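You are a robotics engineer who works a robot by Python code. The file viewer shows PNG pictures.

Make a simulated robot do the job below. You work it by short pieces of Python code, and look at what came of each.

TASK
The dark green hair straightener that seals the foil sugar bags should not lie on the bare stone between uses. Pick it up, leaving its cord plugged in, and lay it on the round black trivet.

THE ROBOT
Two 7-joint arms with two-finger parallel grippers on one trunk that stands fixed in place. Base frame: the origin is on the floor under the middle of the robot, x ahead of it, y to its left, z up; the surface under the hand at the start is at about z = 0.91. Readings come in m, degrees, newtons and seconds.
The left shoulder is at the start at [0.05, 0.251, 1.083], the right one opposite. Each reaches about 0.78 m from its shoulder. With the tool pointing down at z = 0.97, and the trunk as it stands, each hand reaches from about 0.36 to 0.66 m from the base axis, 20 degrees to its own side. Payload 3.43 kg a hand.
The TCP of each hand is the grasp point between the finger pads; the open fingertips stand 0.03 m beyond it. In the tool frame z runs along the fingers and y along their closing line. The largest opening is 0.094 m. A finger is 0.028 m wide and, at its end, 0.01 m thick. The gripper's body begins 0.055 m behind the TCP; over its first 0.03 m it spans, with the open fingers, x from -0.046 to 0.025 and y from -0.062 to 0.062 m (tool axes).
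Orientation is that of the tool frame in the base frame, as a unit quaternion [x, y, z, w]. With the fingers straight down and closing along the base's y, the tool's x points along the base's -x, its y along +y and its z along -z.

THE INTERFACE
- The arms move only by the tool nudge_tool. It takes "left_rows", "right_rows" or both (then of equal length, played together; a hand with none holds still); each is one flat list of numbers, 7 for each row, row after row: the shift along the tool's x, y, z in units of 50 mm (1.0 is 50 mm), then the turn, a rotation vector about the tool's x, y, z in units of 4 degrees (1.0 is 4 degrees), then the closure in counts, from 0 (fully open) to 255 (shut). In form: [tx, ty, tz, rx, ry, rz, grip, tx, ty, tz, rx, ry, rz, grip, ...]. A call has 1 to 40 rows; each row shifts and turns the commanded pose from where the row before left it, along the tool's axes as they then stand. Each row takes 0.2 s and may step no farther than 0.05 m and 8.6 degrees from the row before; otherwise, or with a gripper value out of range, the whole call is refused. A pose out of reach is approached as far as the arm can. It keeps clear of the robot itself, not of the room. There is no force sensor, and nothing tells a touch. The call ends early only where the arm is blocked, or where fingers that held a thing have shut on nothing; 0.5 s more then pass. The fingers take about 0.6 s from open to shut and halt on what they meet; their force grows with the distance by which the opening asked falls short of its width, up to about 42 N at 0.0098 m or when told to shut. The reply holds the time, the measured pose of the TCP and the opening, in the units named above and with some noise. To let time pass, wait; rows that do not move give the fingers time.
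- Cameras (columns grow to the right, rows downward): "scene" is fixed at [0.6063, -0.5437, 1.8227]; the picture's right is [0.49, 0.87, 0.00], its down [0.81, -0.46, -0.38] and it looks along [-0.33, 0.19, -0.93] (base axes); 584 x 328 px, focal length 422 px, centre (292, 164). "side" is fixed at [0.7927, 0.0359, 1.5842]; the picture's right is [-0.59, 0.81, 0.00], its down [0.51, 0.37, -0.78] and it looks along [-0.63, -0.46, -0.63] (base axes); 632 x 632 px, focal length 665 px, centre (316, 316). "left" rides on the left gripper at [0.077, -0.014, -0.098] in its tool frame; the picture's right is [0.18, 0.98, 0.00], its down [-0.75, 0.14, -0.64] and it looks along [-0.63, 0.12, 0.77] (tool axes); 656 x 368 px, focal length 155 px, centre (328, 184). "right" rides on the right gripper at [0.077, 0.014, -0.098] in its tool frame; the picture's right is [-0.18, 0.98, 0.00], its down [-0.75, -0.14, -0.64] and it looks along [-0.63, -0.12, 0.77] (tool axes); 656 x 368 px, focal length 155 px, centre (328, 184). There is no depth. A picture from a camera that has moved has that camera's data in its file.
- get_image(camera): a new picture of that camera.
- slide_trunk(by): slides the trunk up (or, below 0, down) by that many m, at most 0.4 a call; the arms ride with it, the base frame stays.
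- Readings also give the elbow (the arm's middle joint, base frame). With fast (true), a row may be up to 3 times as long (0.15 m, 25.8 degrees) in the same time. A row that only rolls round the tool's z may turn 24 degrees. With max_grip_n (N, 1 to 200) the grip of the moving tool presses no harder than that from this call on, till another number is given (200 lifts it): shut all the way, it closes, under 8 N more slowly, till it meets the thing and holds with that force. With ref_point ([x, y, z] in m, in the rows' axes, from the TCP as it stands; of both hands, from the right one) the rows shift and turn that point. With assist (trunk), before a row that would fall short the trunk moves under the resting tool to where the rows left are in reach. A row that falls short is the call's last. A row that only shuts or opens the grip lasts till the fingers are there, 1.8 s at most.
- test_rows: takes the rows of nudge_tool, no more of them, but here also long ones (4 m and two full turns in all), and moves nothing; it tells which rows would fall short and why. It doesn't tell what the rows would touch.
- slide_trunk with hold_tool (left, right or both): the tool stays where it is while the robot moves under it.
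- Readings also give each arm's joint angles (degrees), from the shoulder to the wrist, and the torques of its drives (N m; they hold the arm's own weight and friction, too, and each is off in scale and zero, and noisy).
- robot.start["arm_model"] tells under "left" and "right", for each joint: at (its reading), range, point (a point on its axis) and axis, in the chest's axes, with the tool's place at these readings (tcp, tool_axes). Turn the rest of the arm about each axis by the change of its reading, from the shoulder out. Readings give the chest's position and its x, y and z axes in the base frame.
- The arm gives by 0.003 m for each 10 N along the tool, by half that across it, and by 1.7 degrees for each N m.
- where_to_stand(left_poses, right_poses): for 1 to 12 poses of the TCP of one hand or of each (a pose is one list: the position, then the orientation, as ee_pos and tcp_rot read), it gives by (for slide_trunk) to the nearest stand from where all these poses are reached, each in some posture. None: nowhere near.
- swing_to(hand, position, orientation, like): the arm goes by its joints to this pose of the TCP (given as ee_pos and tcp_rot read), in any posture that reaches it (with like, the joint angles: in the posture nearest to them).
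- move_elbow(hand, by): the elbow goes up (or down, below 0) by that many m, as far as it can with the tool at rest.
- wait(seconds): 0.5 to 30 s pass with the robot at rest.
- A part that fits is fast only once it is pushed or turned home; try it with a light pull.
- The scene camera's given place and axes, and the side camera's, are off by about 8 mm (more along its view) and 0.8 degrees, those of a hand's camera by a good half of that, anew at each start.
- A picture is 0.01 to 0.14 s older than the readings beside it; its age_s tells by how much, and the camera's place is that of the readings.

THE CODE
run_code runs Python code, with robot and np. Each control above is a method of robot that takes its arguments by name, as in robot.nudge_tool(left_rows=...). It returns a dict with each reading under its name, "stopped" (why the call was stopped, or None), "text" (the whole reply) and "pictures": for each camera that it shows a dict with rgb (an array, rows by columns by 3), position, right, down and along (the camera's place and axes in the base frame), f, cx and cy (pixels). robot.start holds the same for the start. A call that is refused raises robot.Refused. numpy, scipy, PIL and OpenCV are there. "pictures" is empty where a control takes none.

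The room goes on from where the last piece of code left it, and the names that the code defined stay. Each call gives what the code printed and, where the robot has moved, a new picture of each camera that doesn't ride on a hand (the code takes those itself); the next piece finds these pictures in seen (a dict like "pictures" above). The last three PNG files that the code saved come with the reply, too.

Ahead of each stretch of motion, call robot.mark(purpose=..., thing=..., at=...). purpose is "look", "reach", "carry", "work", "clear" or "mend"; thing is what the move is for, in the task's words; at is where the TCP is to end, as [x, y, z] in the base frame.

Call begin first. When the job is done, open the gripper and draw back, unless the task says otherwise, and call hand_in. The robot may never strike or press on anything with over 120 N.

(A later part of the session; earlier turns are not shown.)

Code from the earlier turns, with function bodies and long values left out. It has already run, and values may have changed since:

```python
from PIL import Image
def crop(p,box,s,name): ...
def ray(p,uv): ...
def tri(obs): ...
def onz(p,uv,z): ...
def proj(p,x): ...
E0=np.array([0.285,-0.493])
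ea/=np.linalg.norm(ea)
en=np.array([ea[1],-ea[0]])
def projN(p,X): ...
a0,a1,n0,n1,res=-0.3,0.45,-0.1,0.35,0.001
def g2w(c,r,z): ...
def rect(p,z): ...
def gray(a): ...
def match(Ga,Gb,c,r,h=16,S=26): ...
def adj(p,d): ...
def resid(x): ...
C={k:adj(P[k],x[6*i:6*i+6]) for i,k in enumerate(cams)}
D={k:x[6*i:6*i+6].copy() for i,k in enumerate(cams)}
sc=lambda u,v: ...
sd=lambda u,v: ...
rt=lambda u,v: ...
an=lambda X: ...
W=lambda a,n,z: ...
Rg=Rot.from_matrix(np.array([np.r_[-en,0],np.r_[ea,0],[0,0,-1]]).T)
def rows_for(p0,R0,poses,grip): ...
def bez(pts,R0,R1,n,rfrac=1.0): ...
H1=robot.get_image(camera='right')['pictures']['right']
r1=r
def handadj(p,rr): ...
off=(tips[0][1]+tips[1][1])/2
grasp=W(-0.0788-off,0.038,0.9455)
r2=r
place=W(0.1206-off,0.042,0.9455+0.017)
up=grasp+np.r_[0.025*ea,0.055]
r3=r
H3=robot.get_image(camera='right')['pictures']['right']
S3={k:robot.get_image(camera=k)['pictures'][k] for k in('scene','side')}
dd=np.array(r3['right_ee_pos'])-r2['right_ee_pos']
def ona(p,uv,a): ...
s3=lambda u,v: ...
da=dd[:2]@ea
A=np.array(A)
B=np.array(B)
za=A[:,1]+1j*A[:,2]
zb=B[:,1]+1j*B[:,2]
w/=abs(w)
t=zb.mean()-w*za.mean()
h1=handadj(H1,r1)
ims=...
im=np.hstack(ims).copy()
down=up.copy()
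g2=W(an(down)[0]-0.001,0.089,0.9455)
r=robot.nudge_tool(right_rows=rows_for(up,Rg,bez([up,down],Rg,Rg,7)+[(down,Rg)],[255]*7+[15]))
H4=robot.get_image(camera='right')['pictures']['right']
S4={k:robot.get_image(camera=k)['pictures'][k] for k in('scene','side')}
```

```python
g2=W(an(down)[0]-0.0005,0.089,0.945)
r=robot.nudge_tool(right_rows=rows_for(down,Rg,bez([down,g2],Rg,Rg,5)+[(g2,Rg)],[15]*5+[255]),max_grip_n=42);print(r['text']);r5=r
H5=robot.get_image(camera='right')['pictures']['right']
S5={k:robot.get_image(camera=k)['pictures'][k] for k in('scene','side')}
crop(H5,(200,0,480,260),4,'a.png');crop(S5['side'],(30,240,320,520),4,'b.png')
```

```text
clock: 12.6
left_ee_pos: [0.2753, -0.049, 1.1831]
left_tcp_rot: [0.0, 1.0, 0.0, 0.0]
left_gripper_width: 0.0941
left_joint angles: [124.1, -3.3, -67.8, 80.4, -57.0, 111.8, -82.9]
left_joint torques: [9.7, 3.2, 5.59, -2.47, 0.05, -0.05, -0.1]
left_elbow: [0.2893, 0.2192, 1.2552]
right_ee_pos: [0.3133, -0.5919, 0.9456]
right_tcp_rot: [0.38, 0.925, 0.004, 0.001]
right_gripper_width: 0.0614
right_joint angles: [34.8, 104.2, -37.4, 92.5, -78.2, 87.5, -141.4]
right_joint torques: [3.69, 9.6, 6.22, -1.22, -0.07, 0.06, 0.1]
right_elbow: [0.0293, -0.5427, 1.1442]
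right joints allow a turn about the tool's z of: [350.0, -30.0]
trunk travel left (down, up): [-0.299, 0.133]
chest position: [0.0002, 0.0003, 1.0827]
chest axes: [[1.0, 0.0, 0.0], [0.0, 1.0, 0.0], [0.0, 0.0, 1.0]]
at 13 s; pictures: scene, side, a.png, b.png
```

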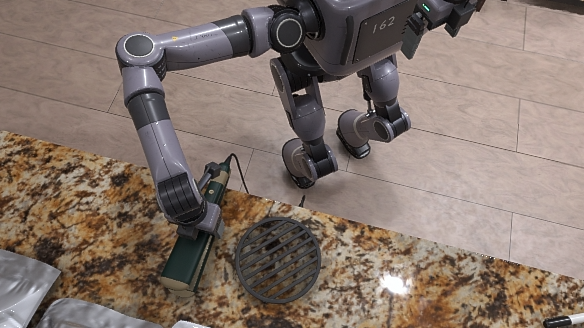

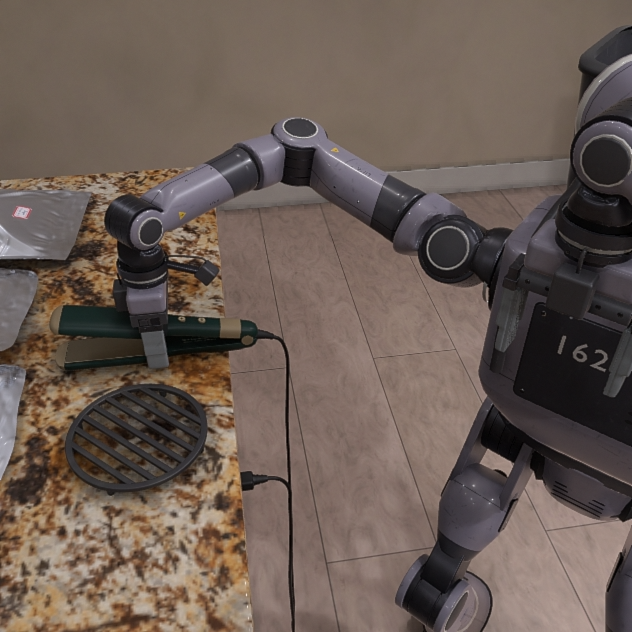

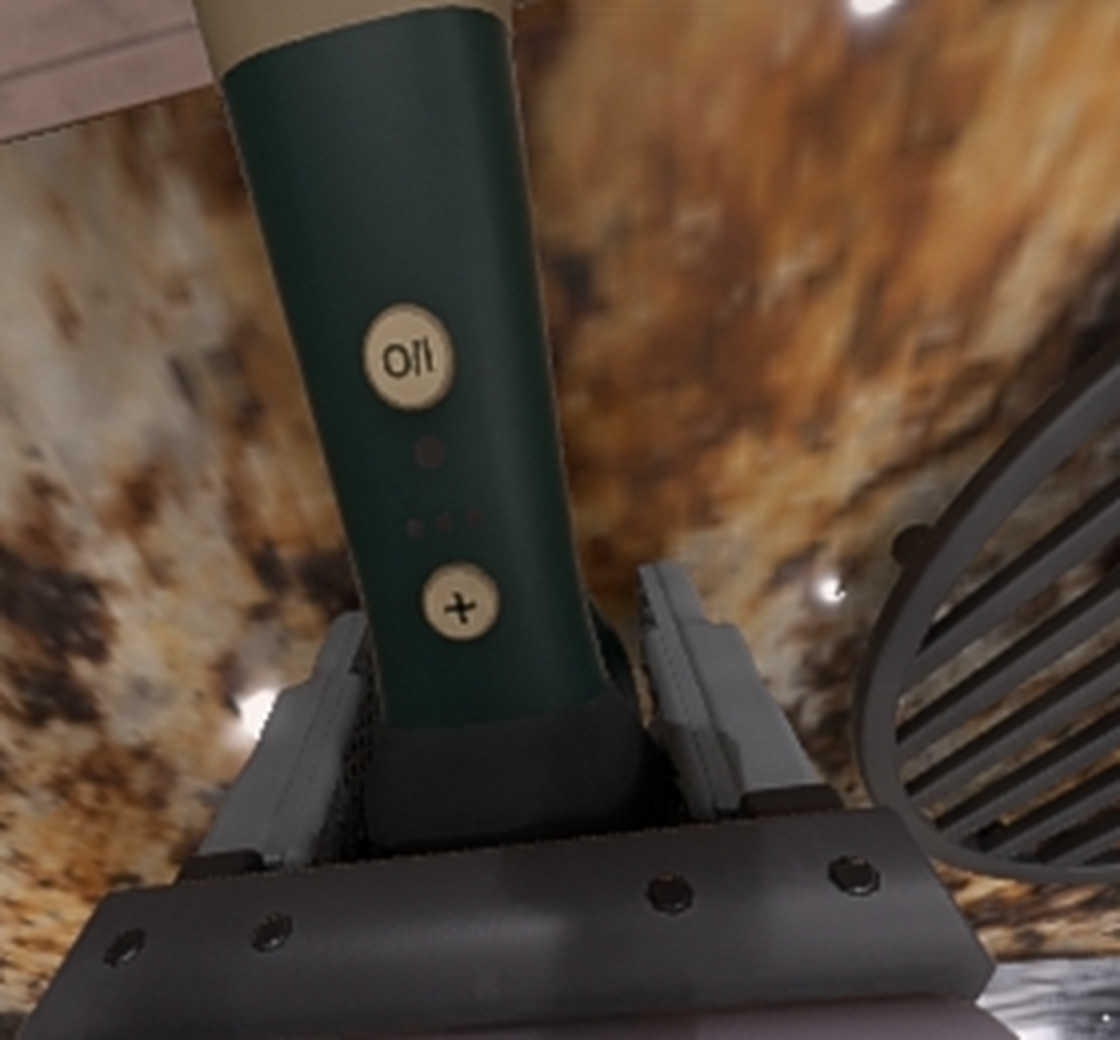

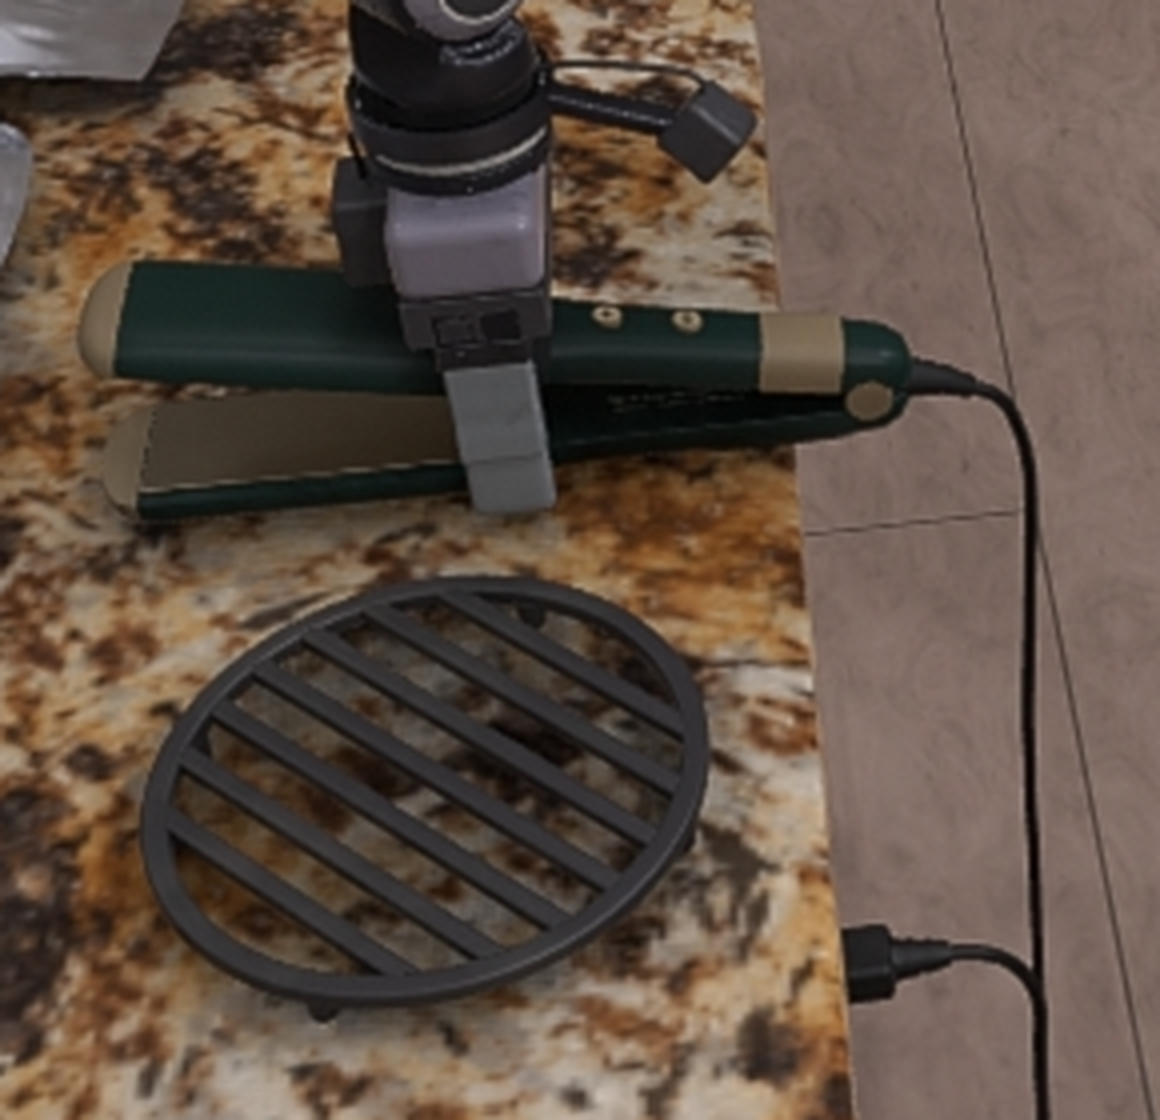

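```python
place=W(0.1206+0.0018,0.096,0.945+0.017)
robot.mark(purpose='carry',thing='dark green hair straightener',at=[float(v) for v in place])
up2=g2+np.r_[0.012*ea,0.055]
r=robot.nudge_tool(right_rows=rows_for(g2,Rg,bez([g2,g2+[0,0,0.045],up2],Rg,Rg,6),255));print(r['text']);r6=r
H6=robot.get_image(camera='right')['pictures']['right']
S6={k:robot.get_image(camera=k)['pictures'][k] for k in('scene','side')}
crop(H6,(200,0,480,260),4,'a.png');crop(S6['side'],(30,240,320,520),4,'b.png')
dd=np.array(r6['right_ee_pos'])-r5['right_ee_pos']+np.r_[0.025*ea,0]
for X in ([0.209,-0.5061,0.9295],[0.4013,-0.6805,0.9858],[0.4034,-0.685,0.9305]):print((proj(C['side'],X+dd)-[30,240])*4)
```

```text
clock: 14.1
left_ee_pos: [0.2755, -0.0493, 1.1831]
left_tcp_rot: [0.0, 1.0, 0.0, 0.0]
left_gripper_width: 0.0941
left_joint angles: [124.1, -3.3, -67.8, 80.4, -57.0, 111.8, -82.9]
left_joint torques: [9.67, 3.23, 5.38, -2.55, 0.03, -0.06, -0.1]
left_elbow: [0.2901, 0.2153, 1.2579]
right_ee_pos: [0.3218, -0.584, 0.999]
right_tcp_rot: [0.38, 0.925, 0.001, 0.001]
right_gripper_width: 0.0614
right_joint angles: [33.2, 100.2, -22.2, 90.0, -81.2, 101.1, -139.1]
right_joint torques: [5.06, 10.95, 6.8, -1.02, 0.02, 0.07, 0.07]
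right_elbow: [0.0416, -0.5495, 1.1308]
right joints allow a turn about the tool's z of: [340.0, -30.0]
trunk travel left (down, up): [-0.299, 0.133]
chest position: [0.0004, 0.0, 1.0827]
chest axes: [[1.0, 0.0, -0.0002], [0.0, 1.0, 0.0004], [0.0002, -0.0004, 1.0]]
[866.1014 304.7744]
[ 76.1308 273.3935]
[102.2543 398.5263]
at 14 s; pictures: scene, side, a.png, b.png
```

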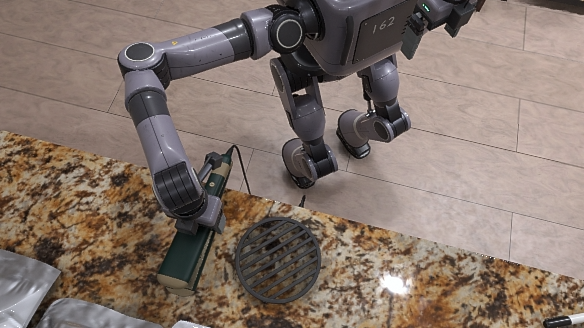

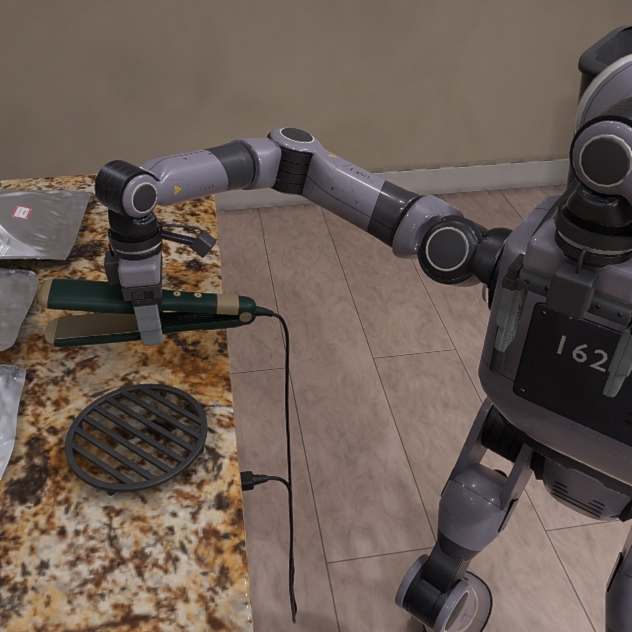

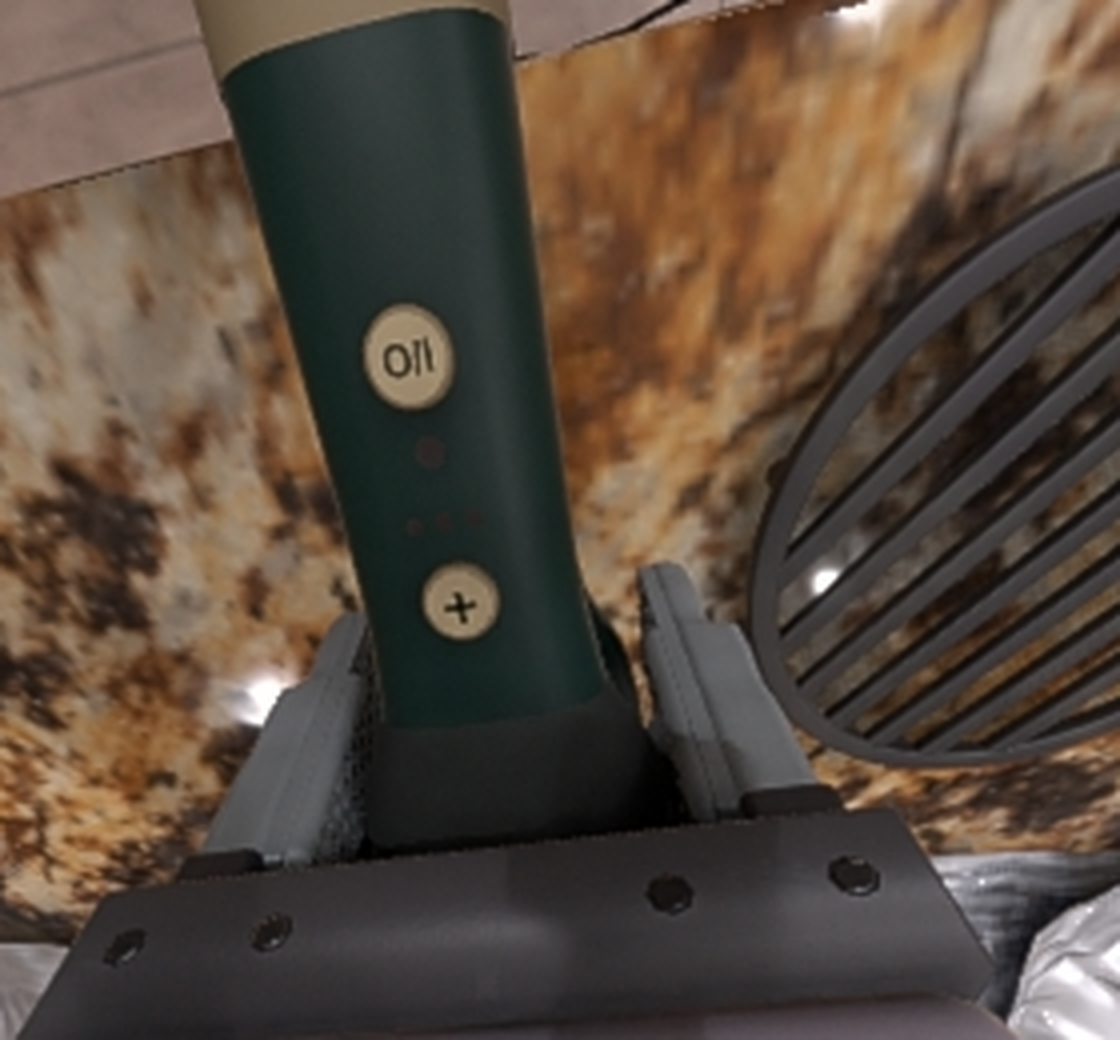

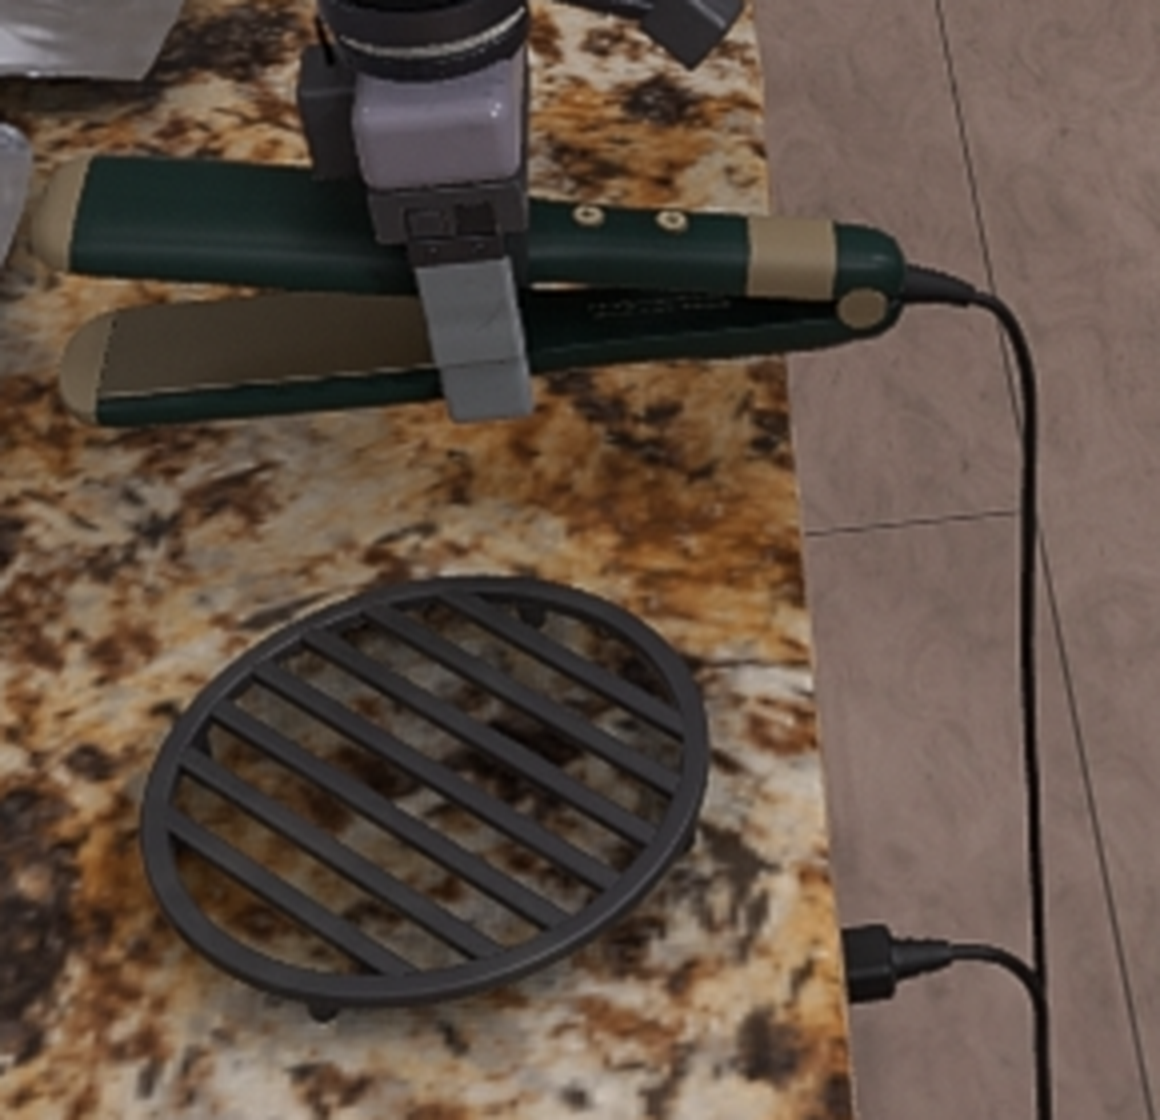

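```python
from PIL import ImageDraw
def ov(p,box,s,name,zs=(0.926,)):
    im=Image.fromarray(p['rgb']).crop(box);im=im.resize((im.width*s,im.height*s),Image.LANCZOS);d=ImageDraw.Draw(im)
    for z,col in zip(zs,['red','cyan']):
      for rad in(0.0885,0.080):
        for t in np.linspace(0,2*np.pi,60):
            u=(proj(p,W(0.1206+rad*np.cos(t),0.115+rad*np.sin(t),z))-box[:2])*s
            d.ellipse([u[0]-1.5,u[1]-1.5,u[0]+1.5,u[1]+1.5],fill=col)
    im.save(name)
ov(adj(S6['side'],D['side']),(55,370,220,505),8,'a.png')
ov(adj(S6['scene'],D['scene']),(225,208,330,312),10,'b.png')
ov(handadj(H6,r6),(380,20,560,210),6,'c.png')
```

```text
at 14 s; pictures: a.png, b.png, c.png
```

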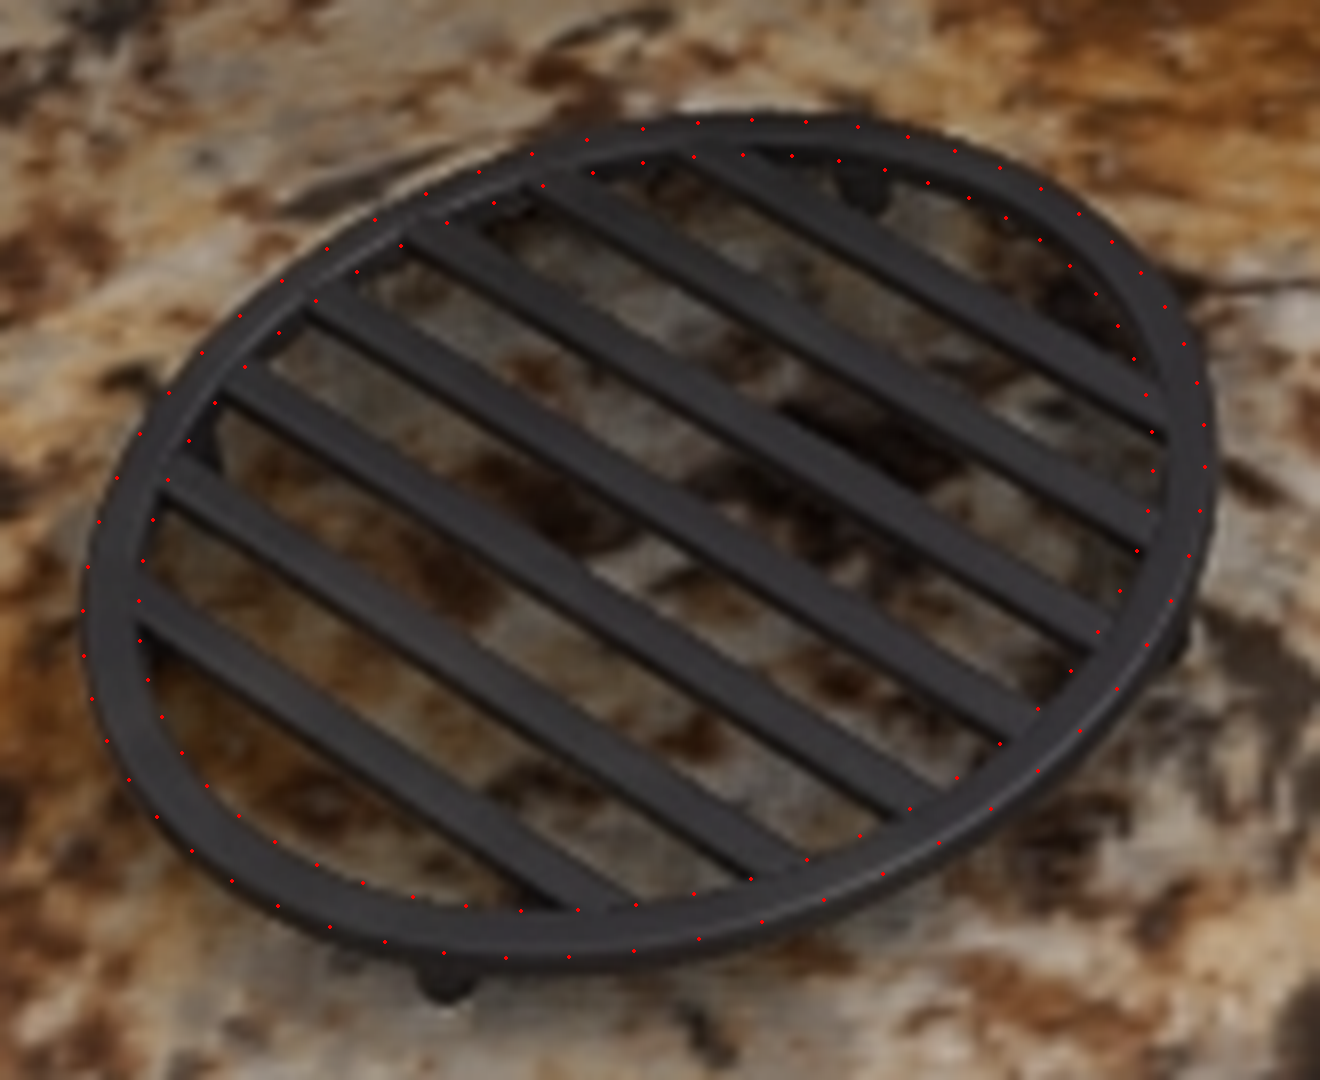

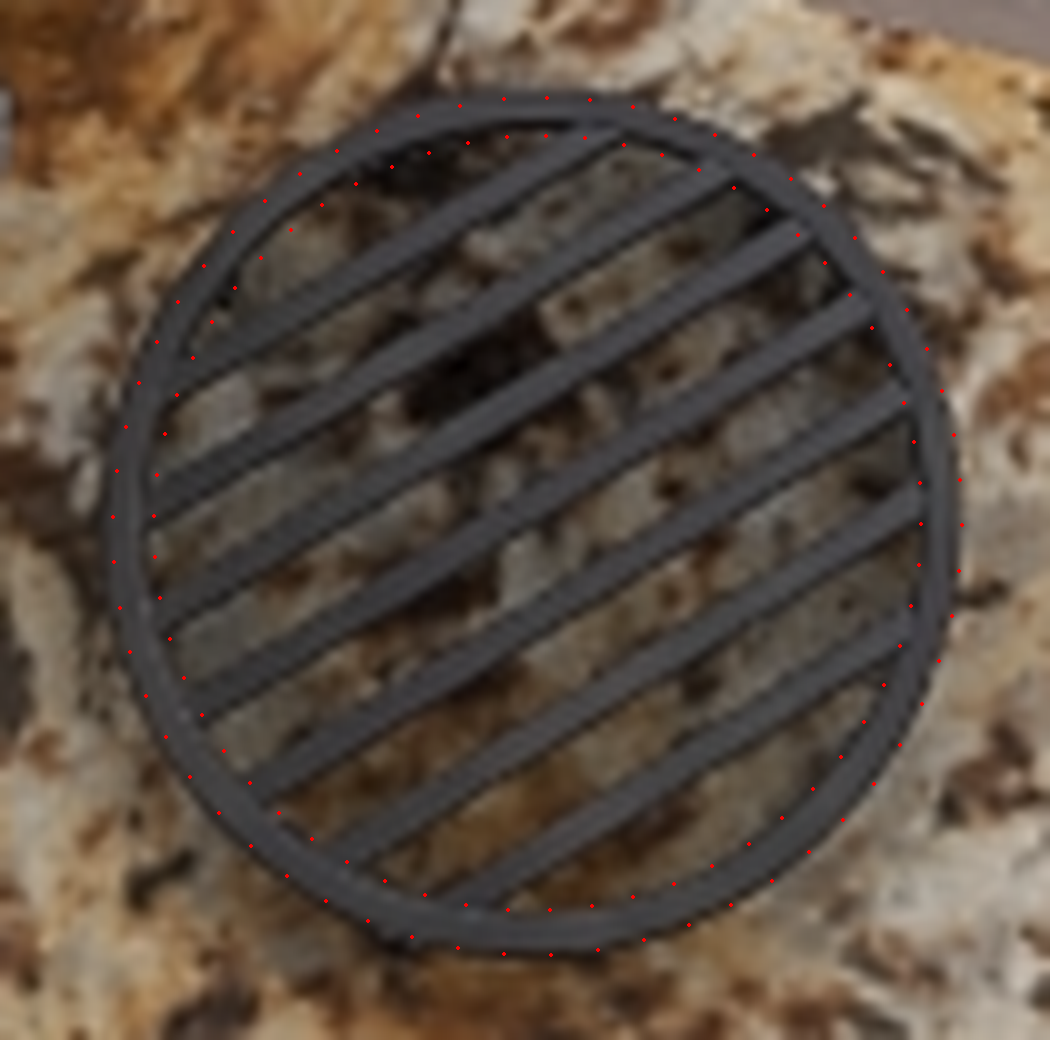

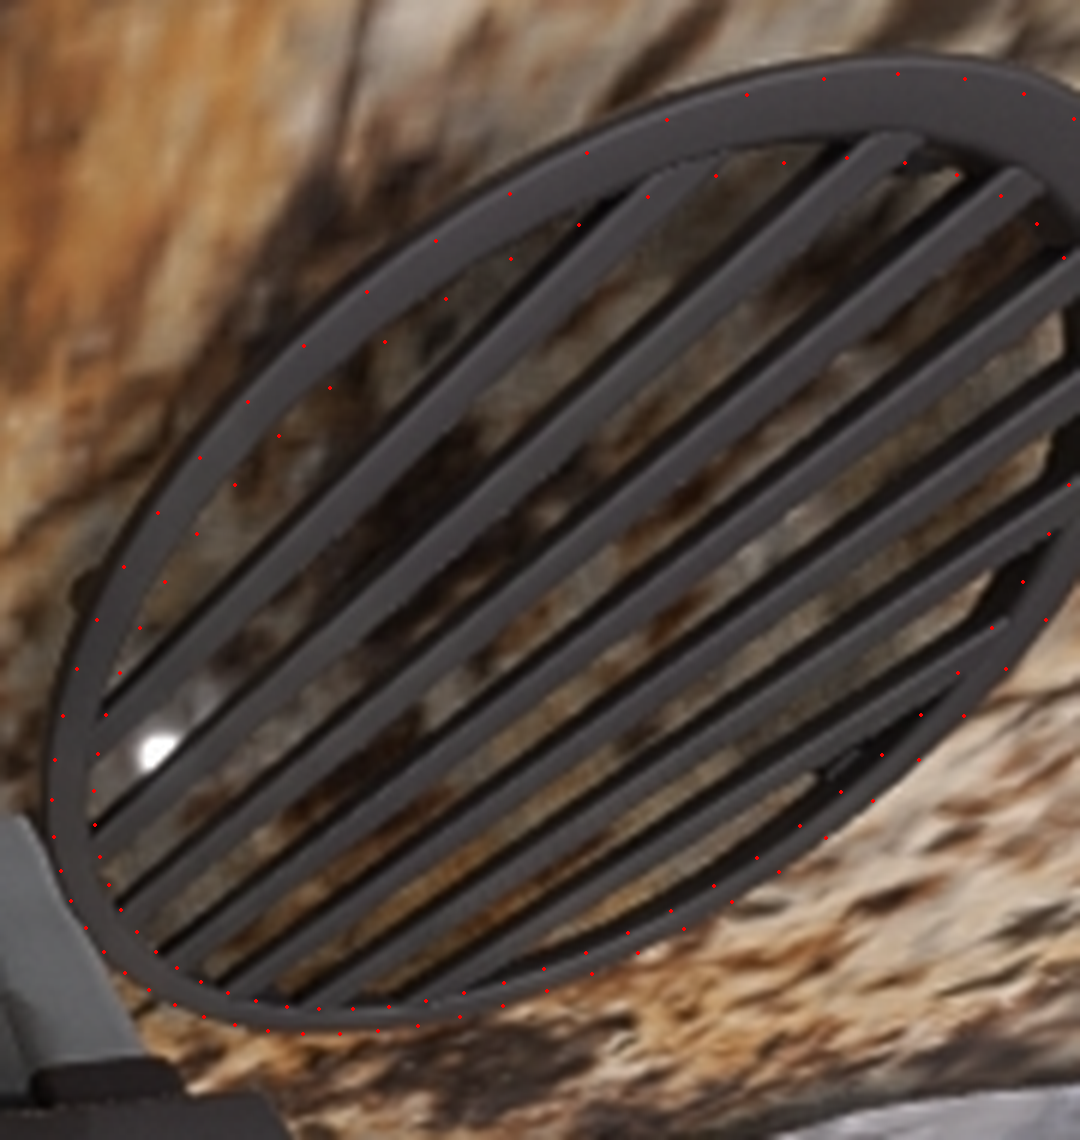

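```python
place=W(0.122,0.095,0.9625)
pth=bez([up2,up2+np.r_[0.10*ea,0.008],place+[0,0,0.06],place],Rg,Rg,13)
print(np.array([an(p) for p,_ in pth]))
r=robot.nudge_tool(right_rows=rows_for(up2,Rg,pth,255));print(r['text']);r7=r
H7=robot.get_image(camera='right')['pictures']['right']
S7={k:robot.get_image(camera=k)['pictures'][k] for k in('scene','side')}
crop(H7,(200,0,480,260),4,'a.png');crop(S7['side'],(10,300,320,580),4,'b.png')
```

```text
[[-0.0373  0.089   1.0002]
 [-0.0292  0.089   1.0009]
 [-0.0163  0.0891  1.002 ]
 [ 0.0007  0.0893  1.0036]
 [ 0.0208  0.0898  1.0054]
 [ 0.0428  0.0904  1.007 ]
 [ 0.0656  0.0914  1.0075]
 [ 0.0876  0.0925  1.0054]
 [ 0.1063  0.0937  0.9983]
 [ 0.1175  0.0946  0.9856]
 [ 0.1212  0.0949  0.9733]
 [ 0.122   0.095   0.9652]
 [ 0.122   0.095   0.9625]]
clock: 17.4
left_ee_pos: [0.2756, -0.0493, 1.183]
left_tcp_rot: [0.0, 1.0, 0.0, 0.0]
left_gripper_width: 0.0941
left_joint angles: [124.0, -3.3, -67.9, 80.6, -57.1, 111.7, -82.9]
left_joint torques: [9.43, 3.51, 5.27, -2.73, 0.07, -0.05, -0.09]
left_elbow: [0.2917, 0.2155, 1.2547]
right_ee_pos: [0.4407, -0.473, 0.9636]
right_tcp_rot: [0.377, 0.926, 0.002, -0.001]
right_gripper_width: 0.0614
right_joint angles: [-34.0, 122.1, 22.2, 86.7, -62.1, 76.9, -126.8]
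right_joint torques: [10.9, 7.58, 6.27, -2.4, 0.0, -0.06, 0.05]
right_elbow: [0.1551, -0.5006, 1.2101]
right joints allow a turn about the tool's z of: [310.0, -50.0]
trunk travel left (down, up): [-0.299, 0.133]
chest position: [0.0006, 0.0, 1.0838]
chest axes: [[1.0, 0.0, -0.0003], [0.0, 1.0, 0.0003], [0.0003, -0.0003, 1.0]]
at 18 s; pictures: scene, side, a.png, b.png
```

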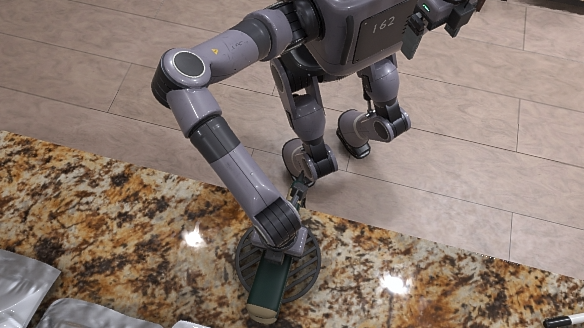

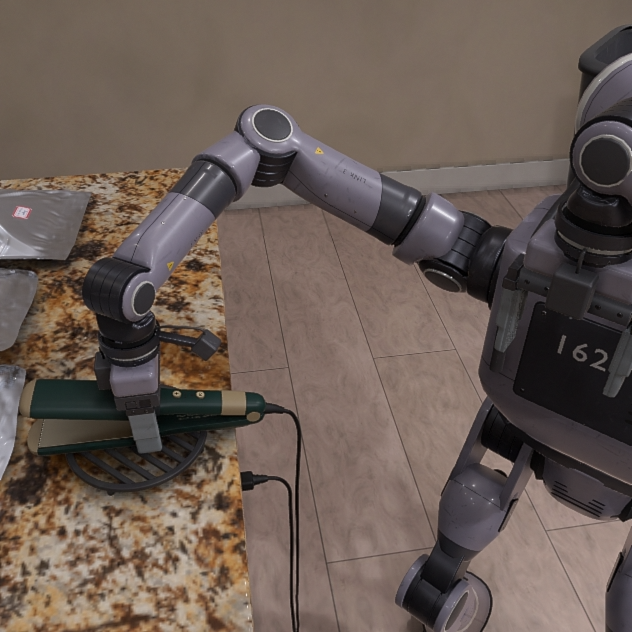

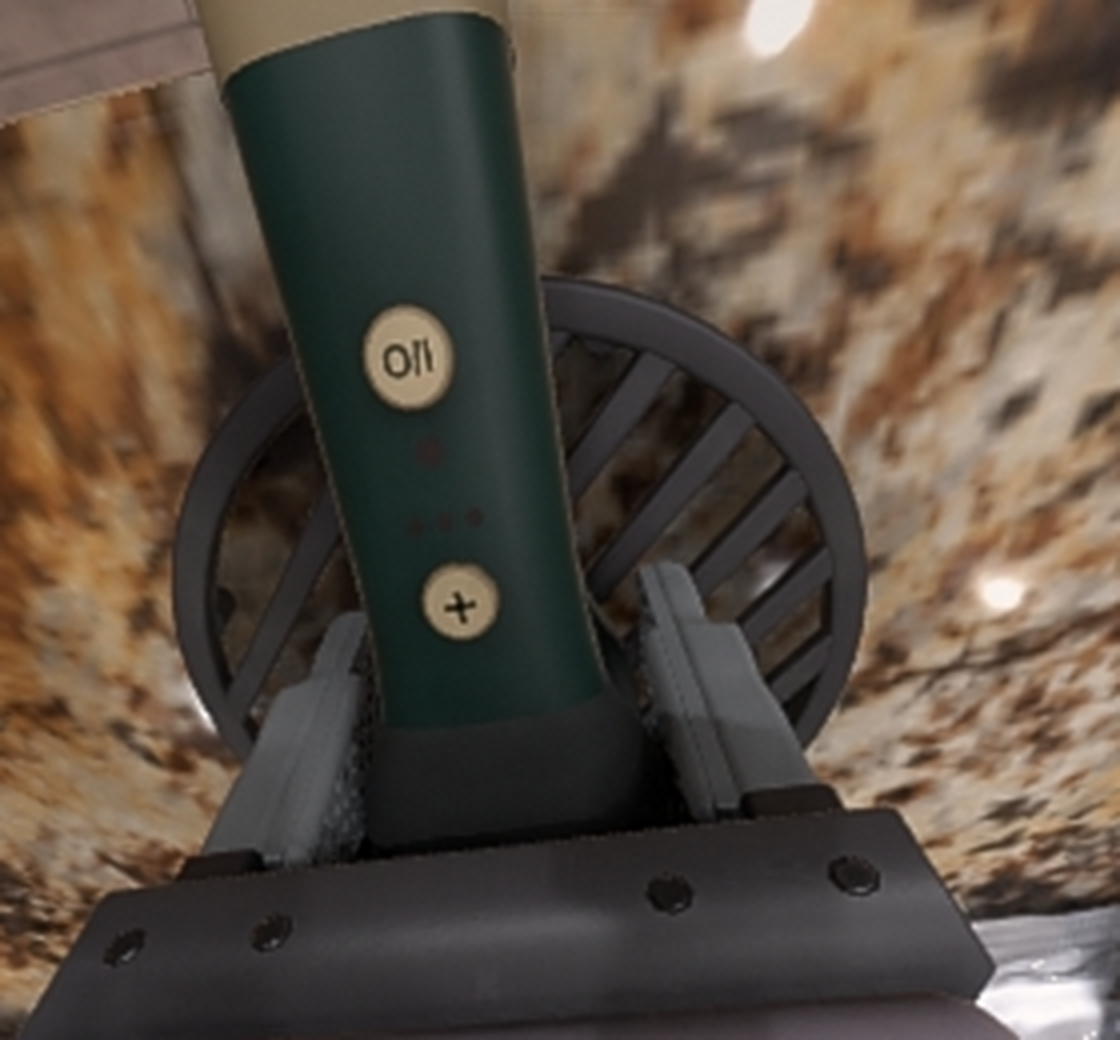

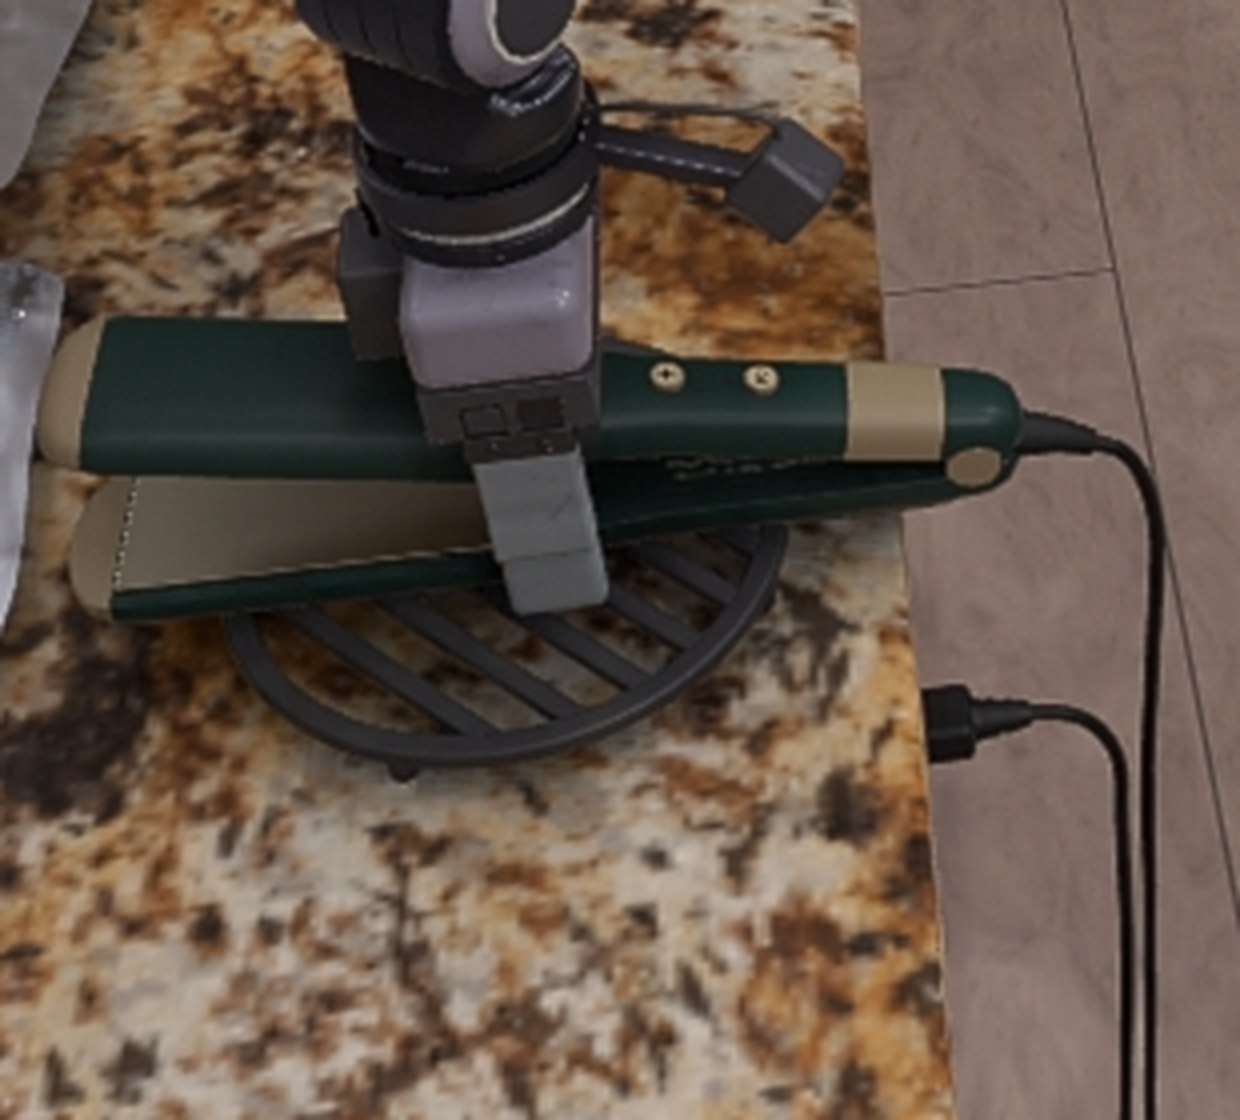

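```python
end=place+np.r_[-0.05*en,0.15]
robot.mark(purpose='clear',thing='dark green hair straightener',at=[float(v) for v in end])
pth=[(place,Rg)]+bez([place,place+[0,0,0.12],end],Rg,Rg,8)
r=robot.nudge_tool(right_rows=rows_for(place,Rg,pth,0));print(r['text']);r8=r
H8=robot.get_image(camera='right')['pictures']['right']
S8={k:robot.get_image(camera=k)['pictures'][k] for k in('scene','side','left')}
crop(H8,(200,0,480,260),4,'a.png');crop(S8['side'],(10,300,320,580),4,'b.png');crop(S8['left'],(0,30,280,250),4,'c.png')
```

```text
clock: 20.4
left_ee_pos: [0.2753, -0.0489, 1.1831]
left_tcp_rot: [0.0, 1.0, 0.0, 0.0]
left_gripper_width: 0.0941
left_joint angles: [124.0, -3.3, -67.9, 80.6, -57.1, 111.7, -82.9]
left_joint torques: [9.62, 3.42, 5.4, -2.52, 0.05, -0.04, -0.08]
left_elbow: [0.2917, 0.2155, 1.2547]
right_ee_pos: [0.404, -0.438, 1.1143]
right_tcp_rot: [0.377, 0.926, 0.001, -0.001]
right_gripper_width: 0.0944
right_joint angles: [-16.6, 127.9, 25.6, 85.8, -54.1, 96.4, -123.7]
right_joint torques: [7.26, 7.99, 4.79, -3.05, 0.09, 0.13, 0.02]
right_elbow: [0.1206, -0.4803, 1.2607]
right joints allow a turn about the tool's z of: [310.0, -50.0]
trunk travel left (down, up): [-0.299, 0.133]
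chest position: [0.0004, 0.0004, 1.0838]
chest axes: [[1.0, 0.0, 0.0], [0.0, 1.0, -0.0001], [0.0, 0.0001, 1.0]]
at 20 s; pictures: scene, side, a.png, b.png, c.png
```

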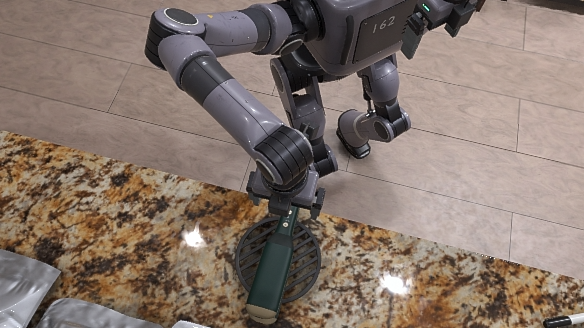

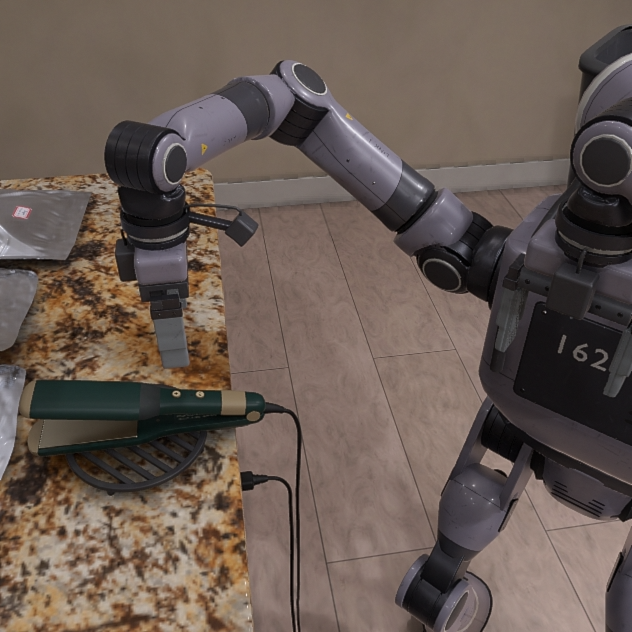

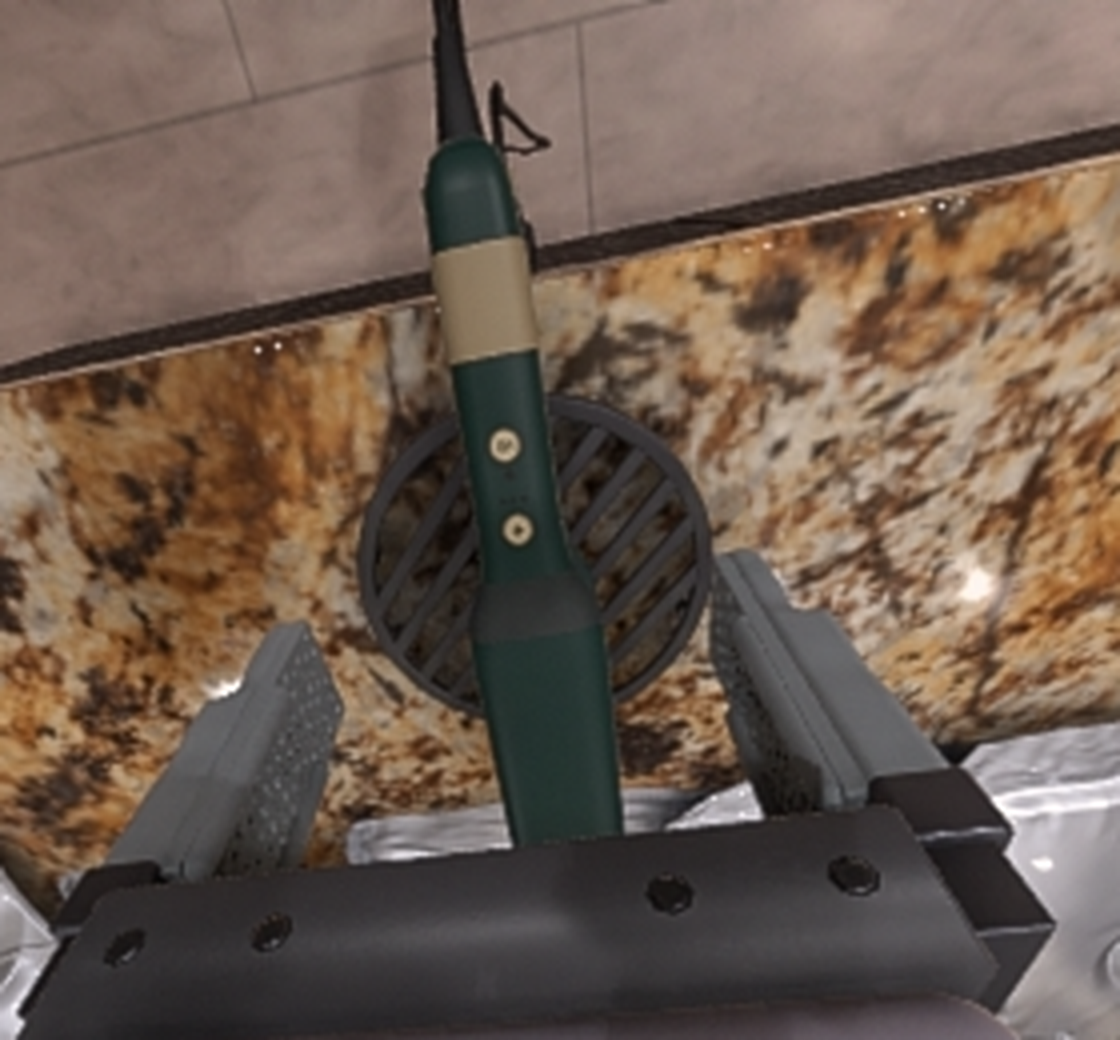

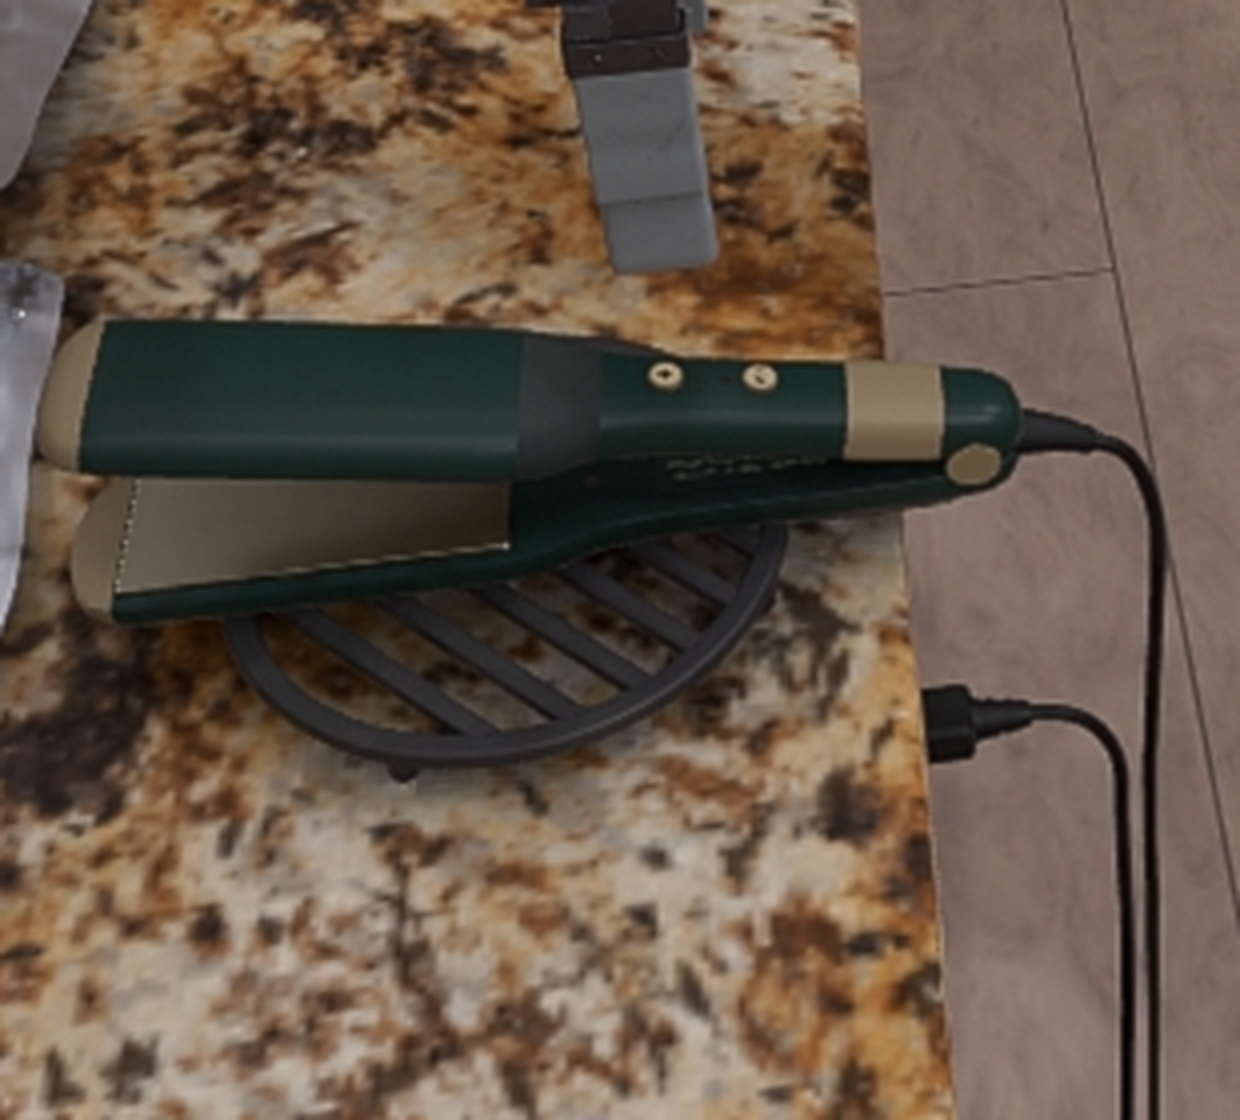

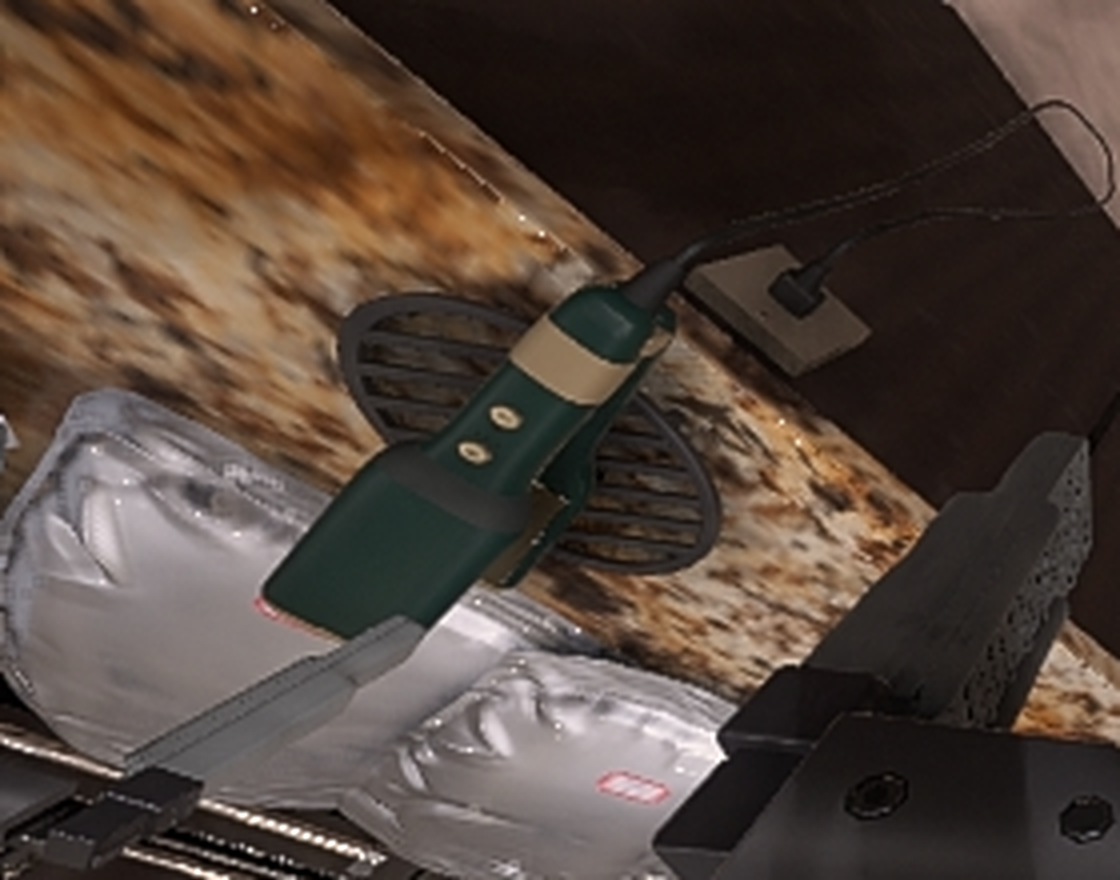

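```python
s8=lambda u,v:(C['side'],(10+u/4,300+v/4));h8=handadj(H8,r8)
for a_,b_,c_ in[((760,377),(503,445),(505,416)),((665,374),(517,529),(474,453))]:
    X,e=tri([s8(*a_),(h8,(200+b_[0]/4,b_[1]/4)),(C['left'],(c_[0]/4,30+c_[1]/4))]);print(an(X),np.round(e,4))
ac=an(X)[0]
print('hinge rise',ona(*s8(972,465),ac+0.016)[2]-0.9295,'tip rise',ona(*s8(119,592),ac+0.0243)[2]-0.9305)
crop(robot.get_image(camera='side')['pictures']['side'],(10,300,320,580),3,'a.png')
```

```text
[0.1212 0.0276 0.9825] [0.0003 0.0004 0.0001]
[0.1213 0.0561 0.9887] [0.0005 0.0006 0.0002]
hinge rise 0.01832371070499228 tip rise 0.018025449411538497
at 20 s; pictures: a.png
```

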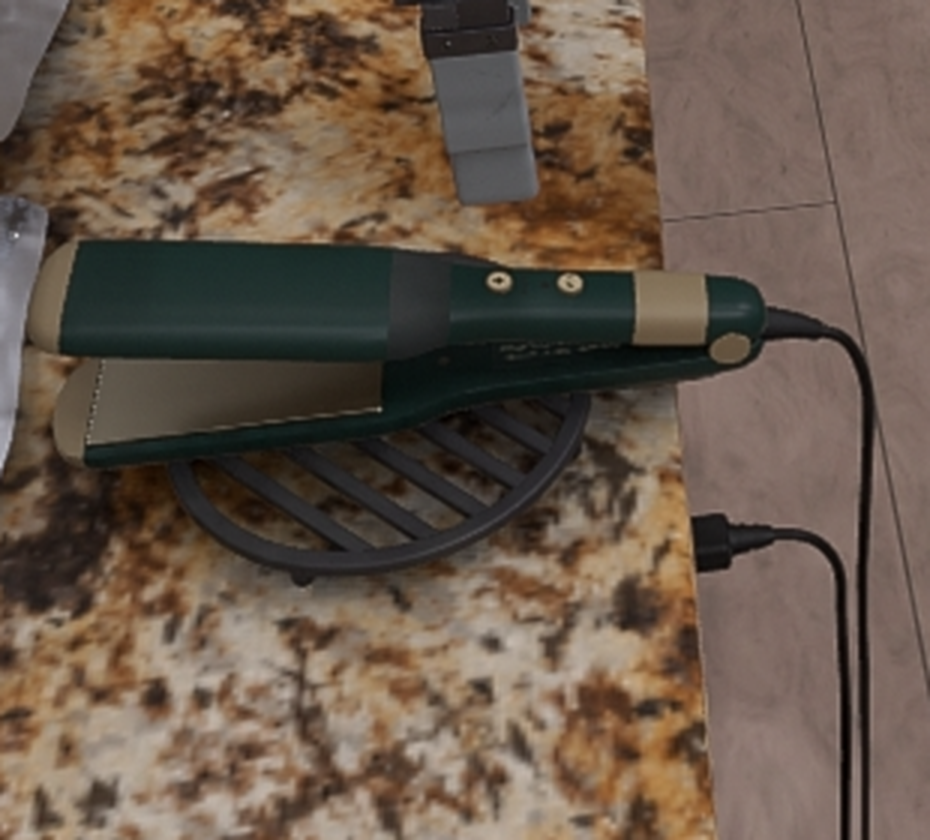

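Request:
hand_in()

```text
Handed in.
```

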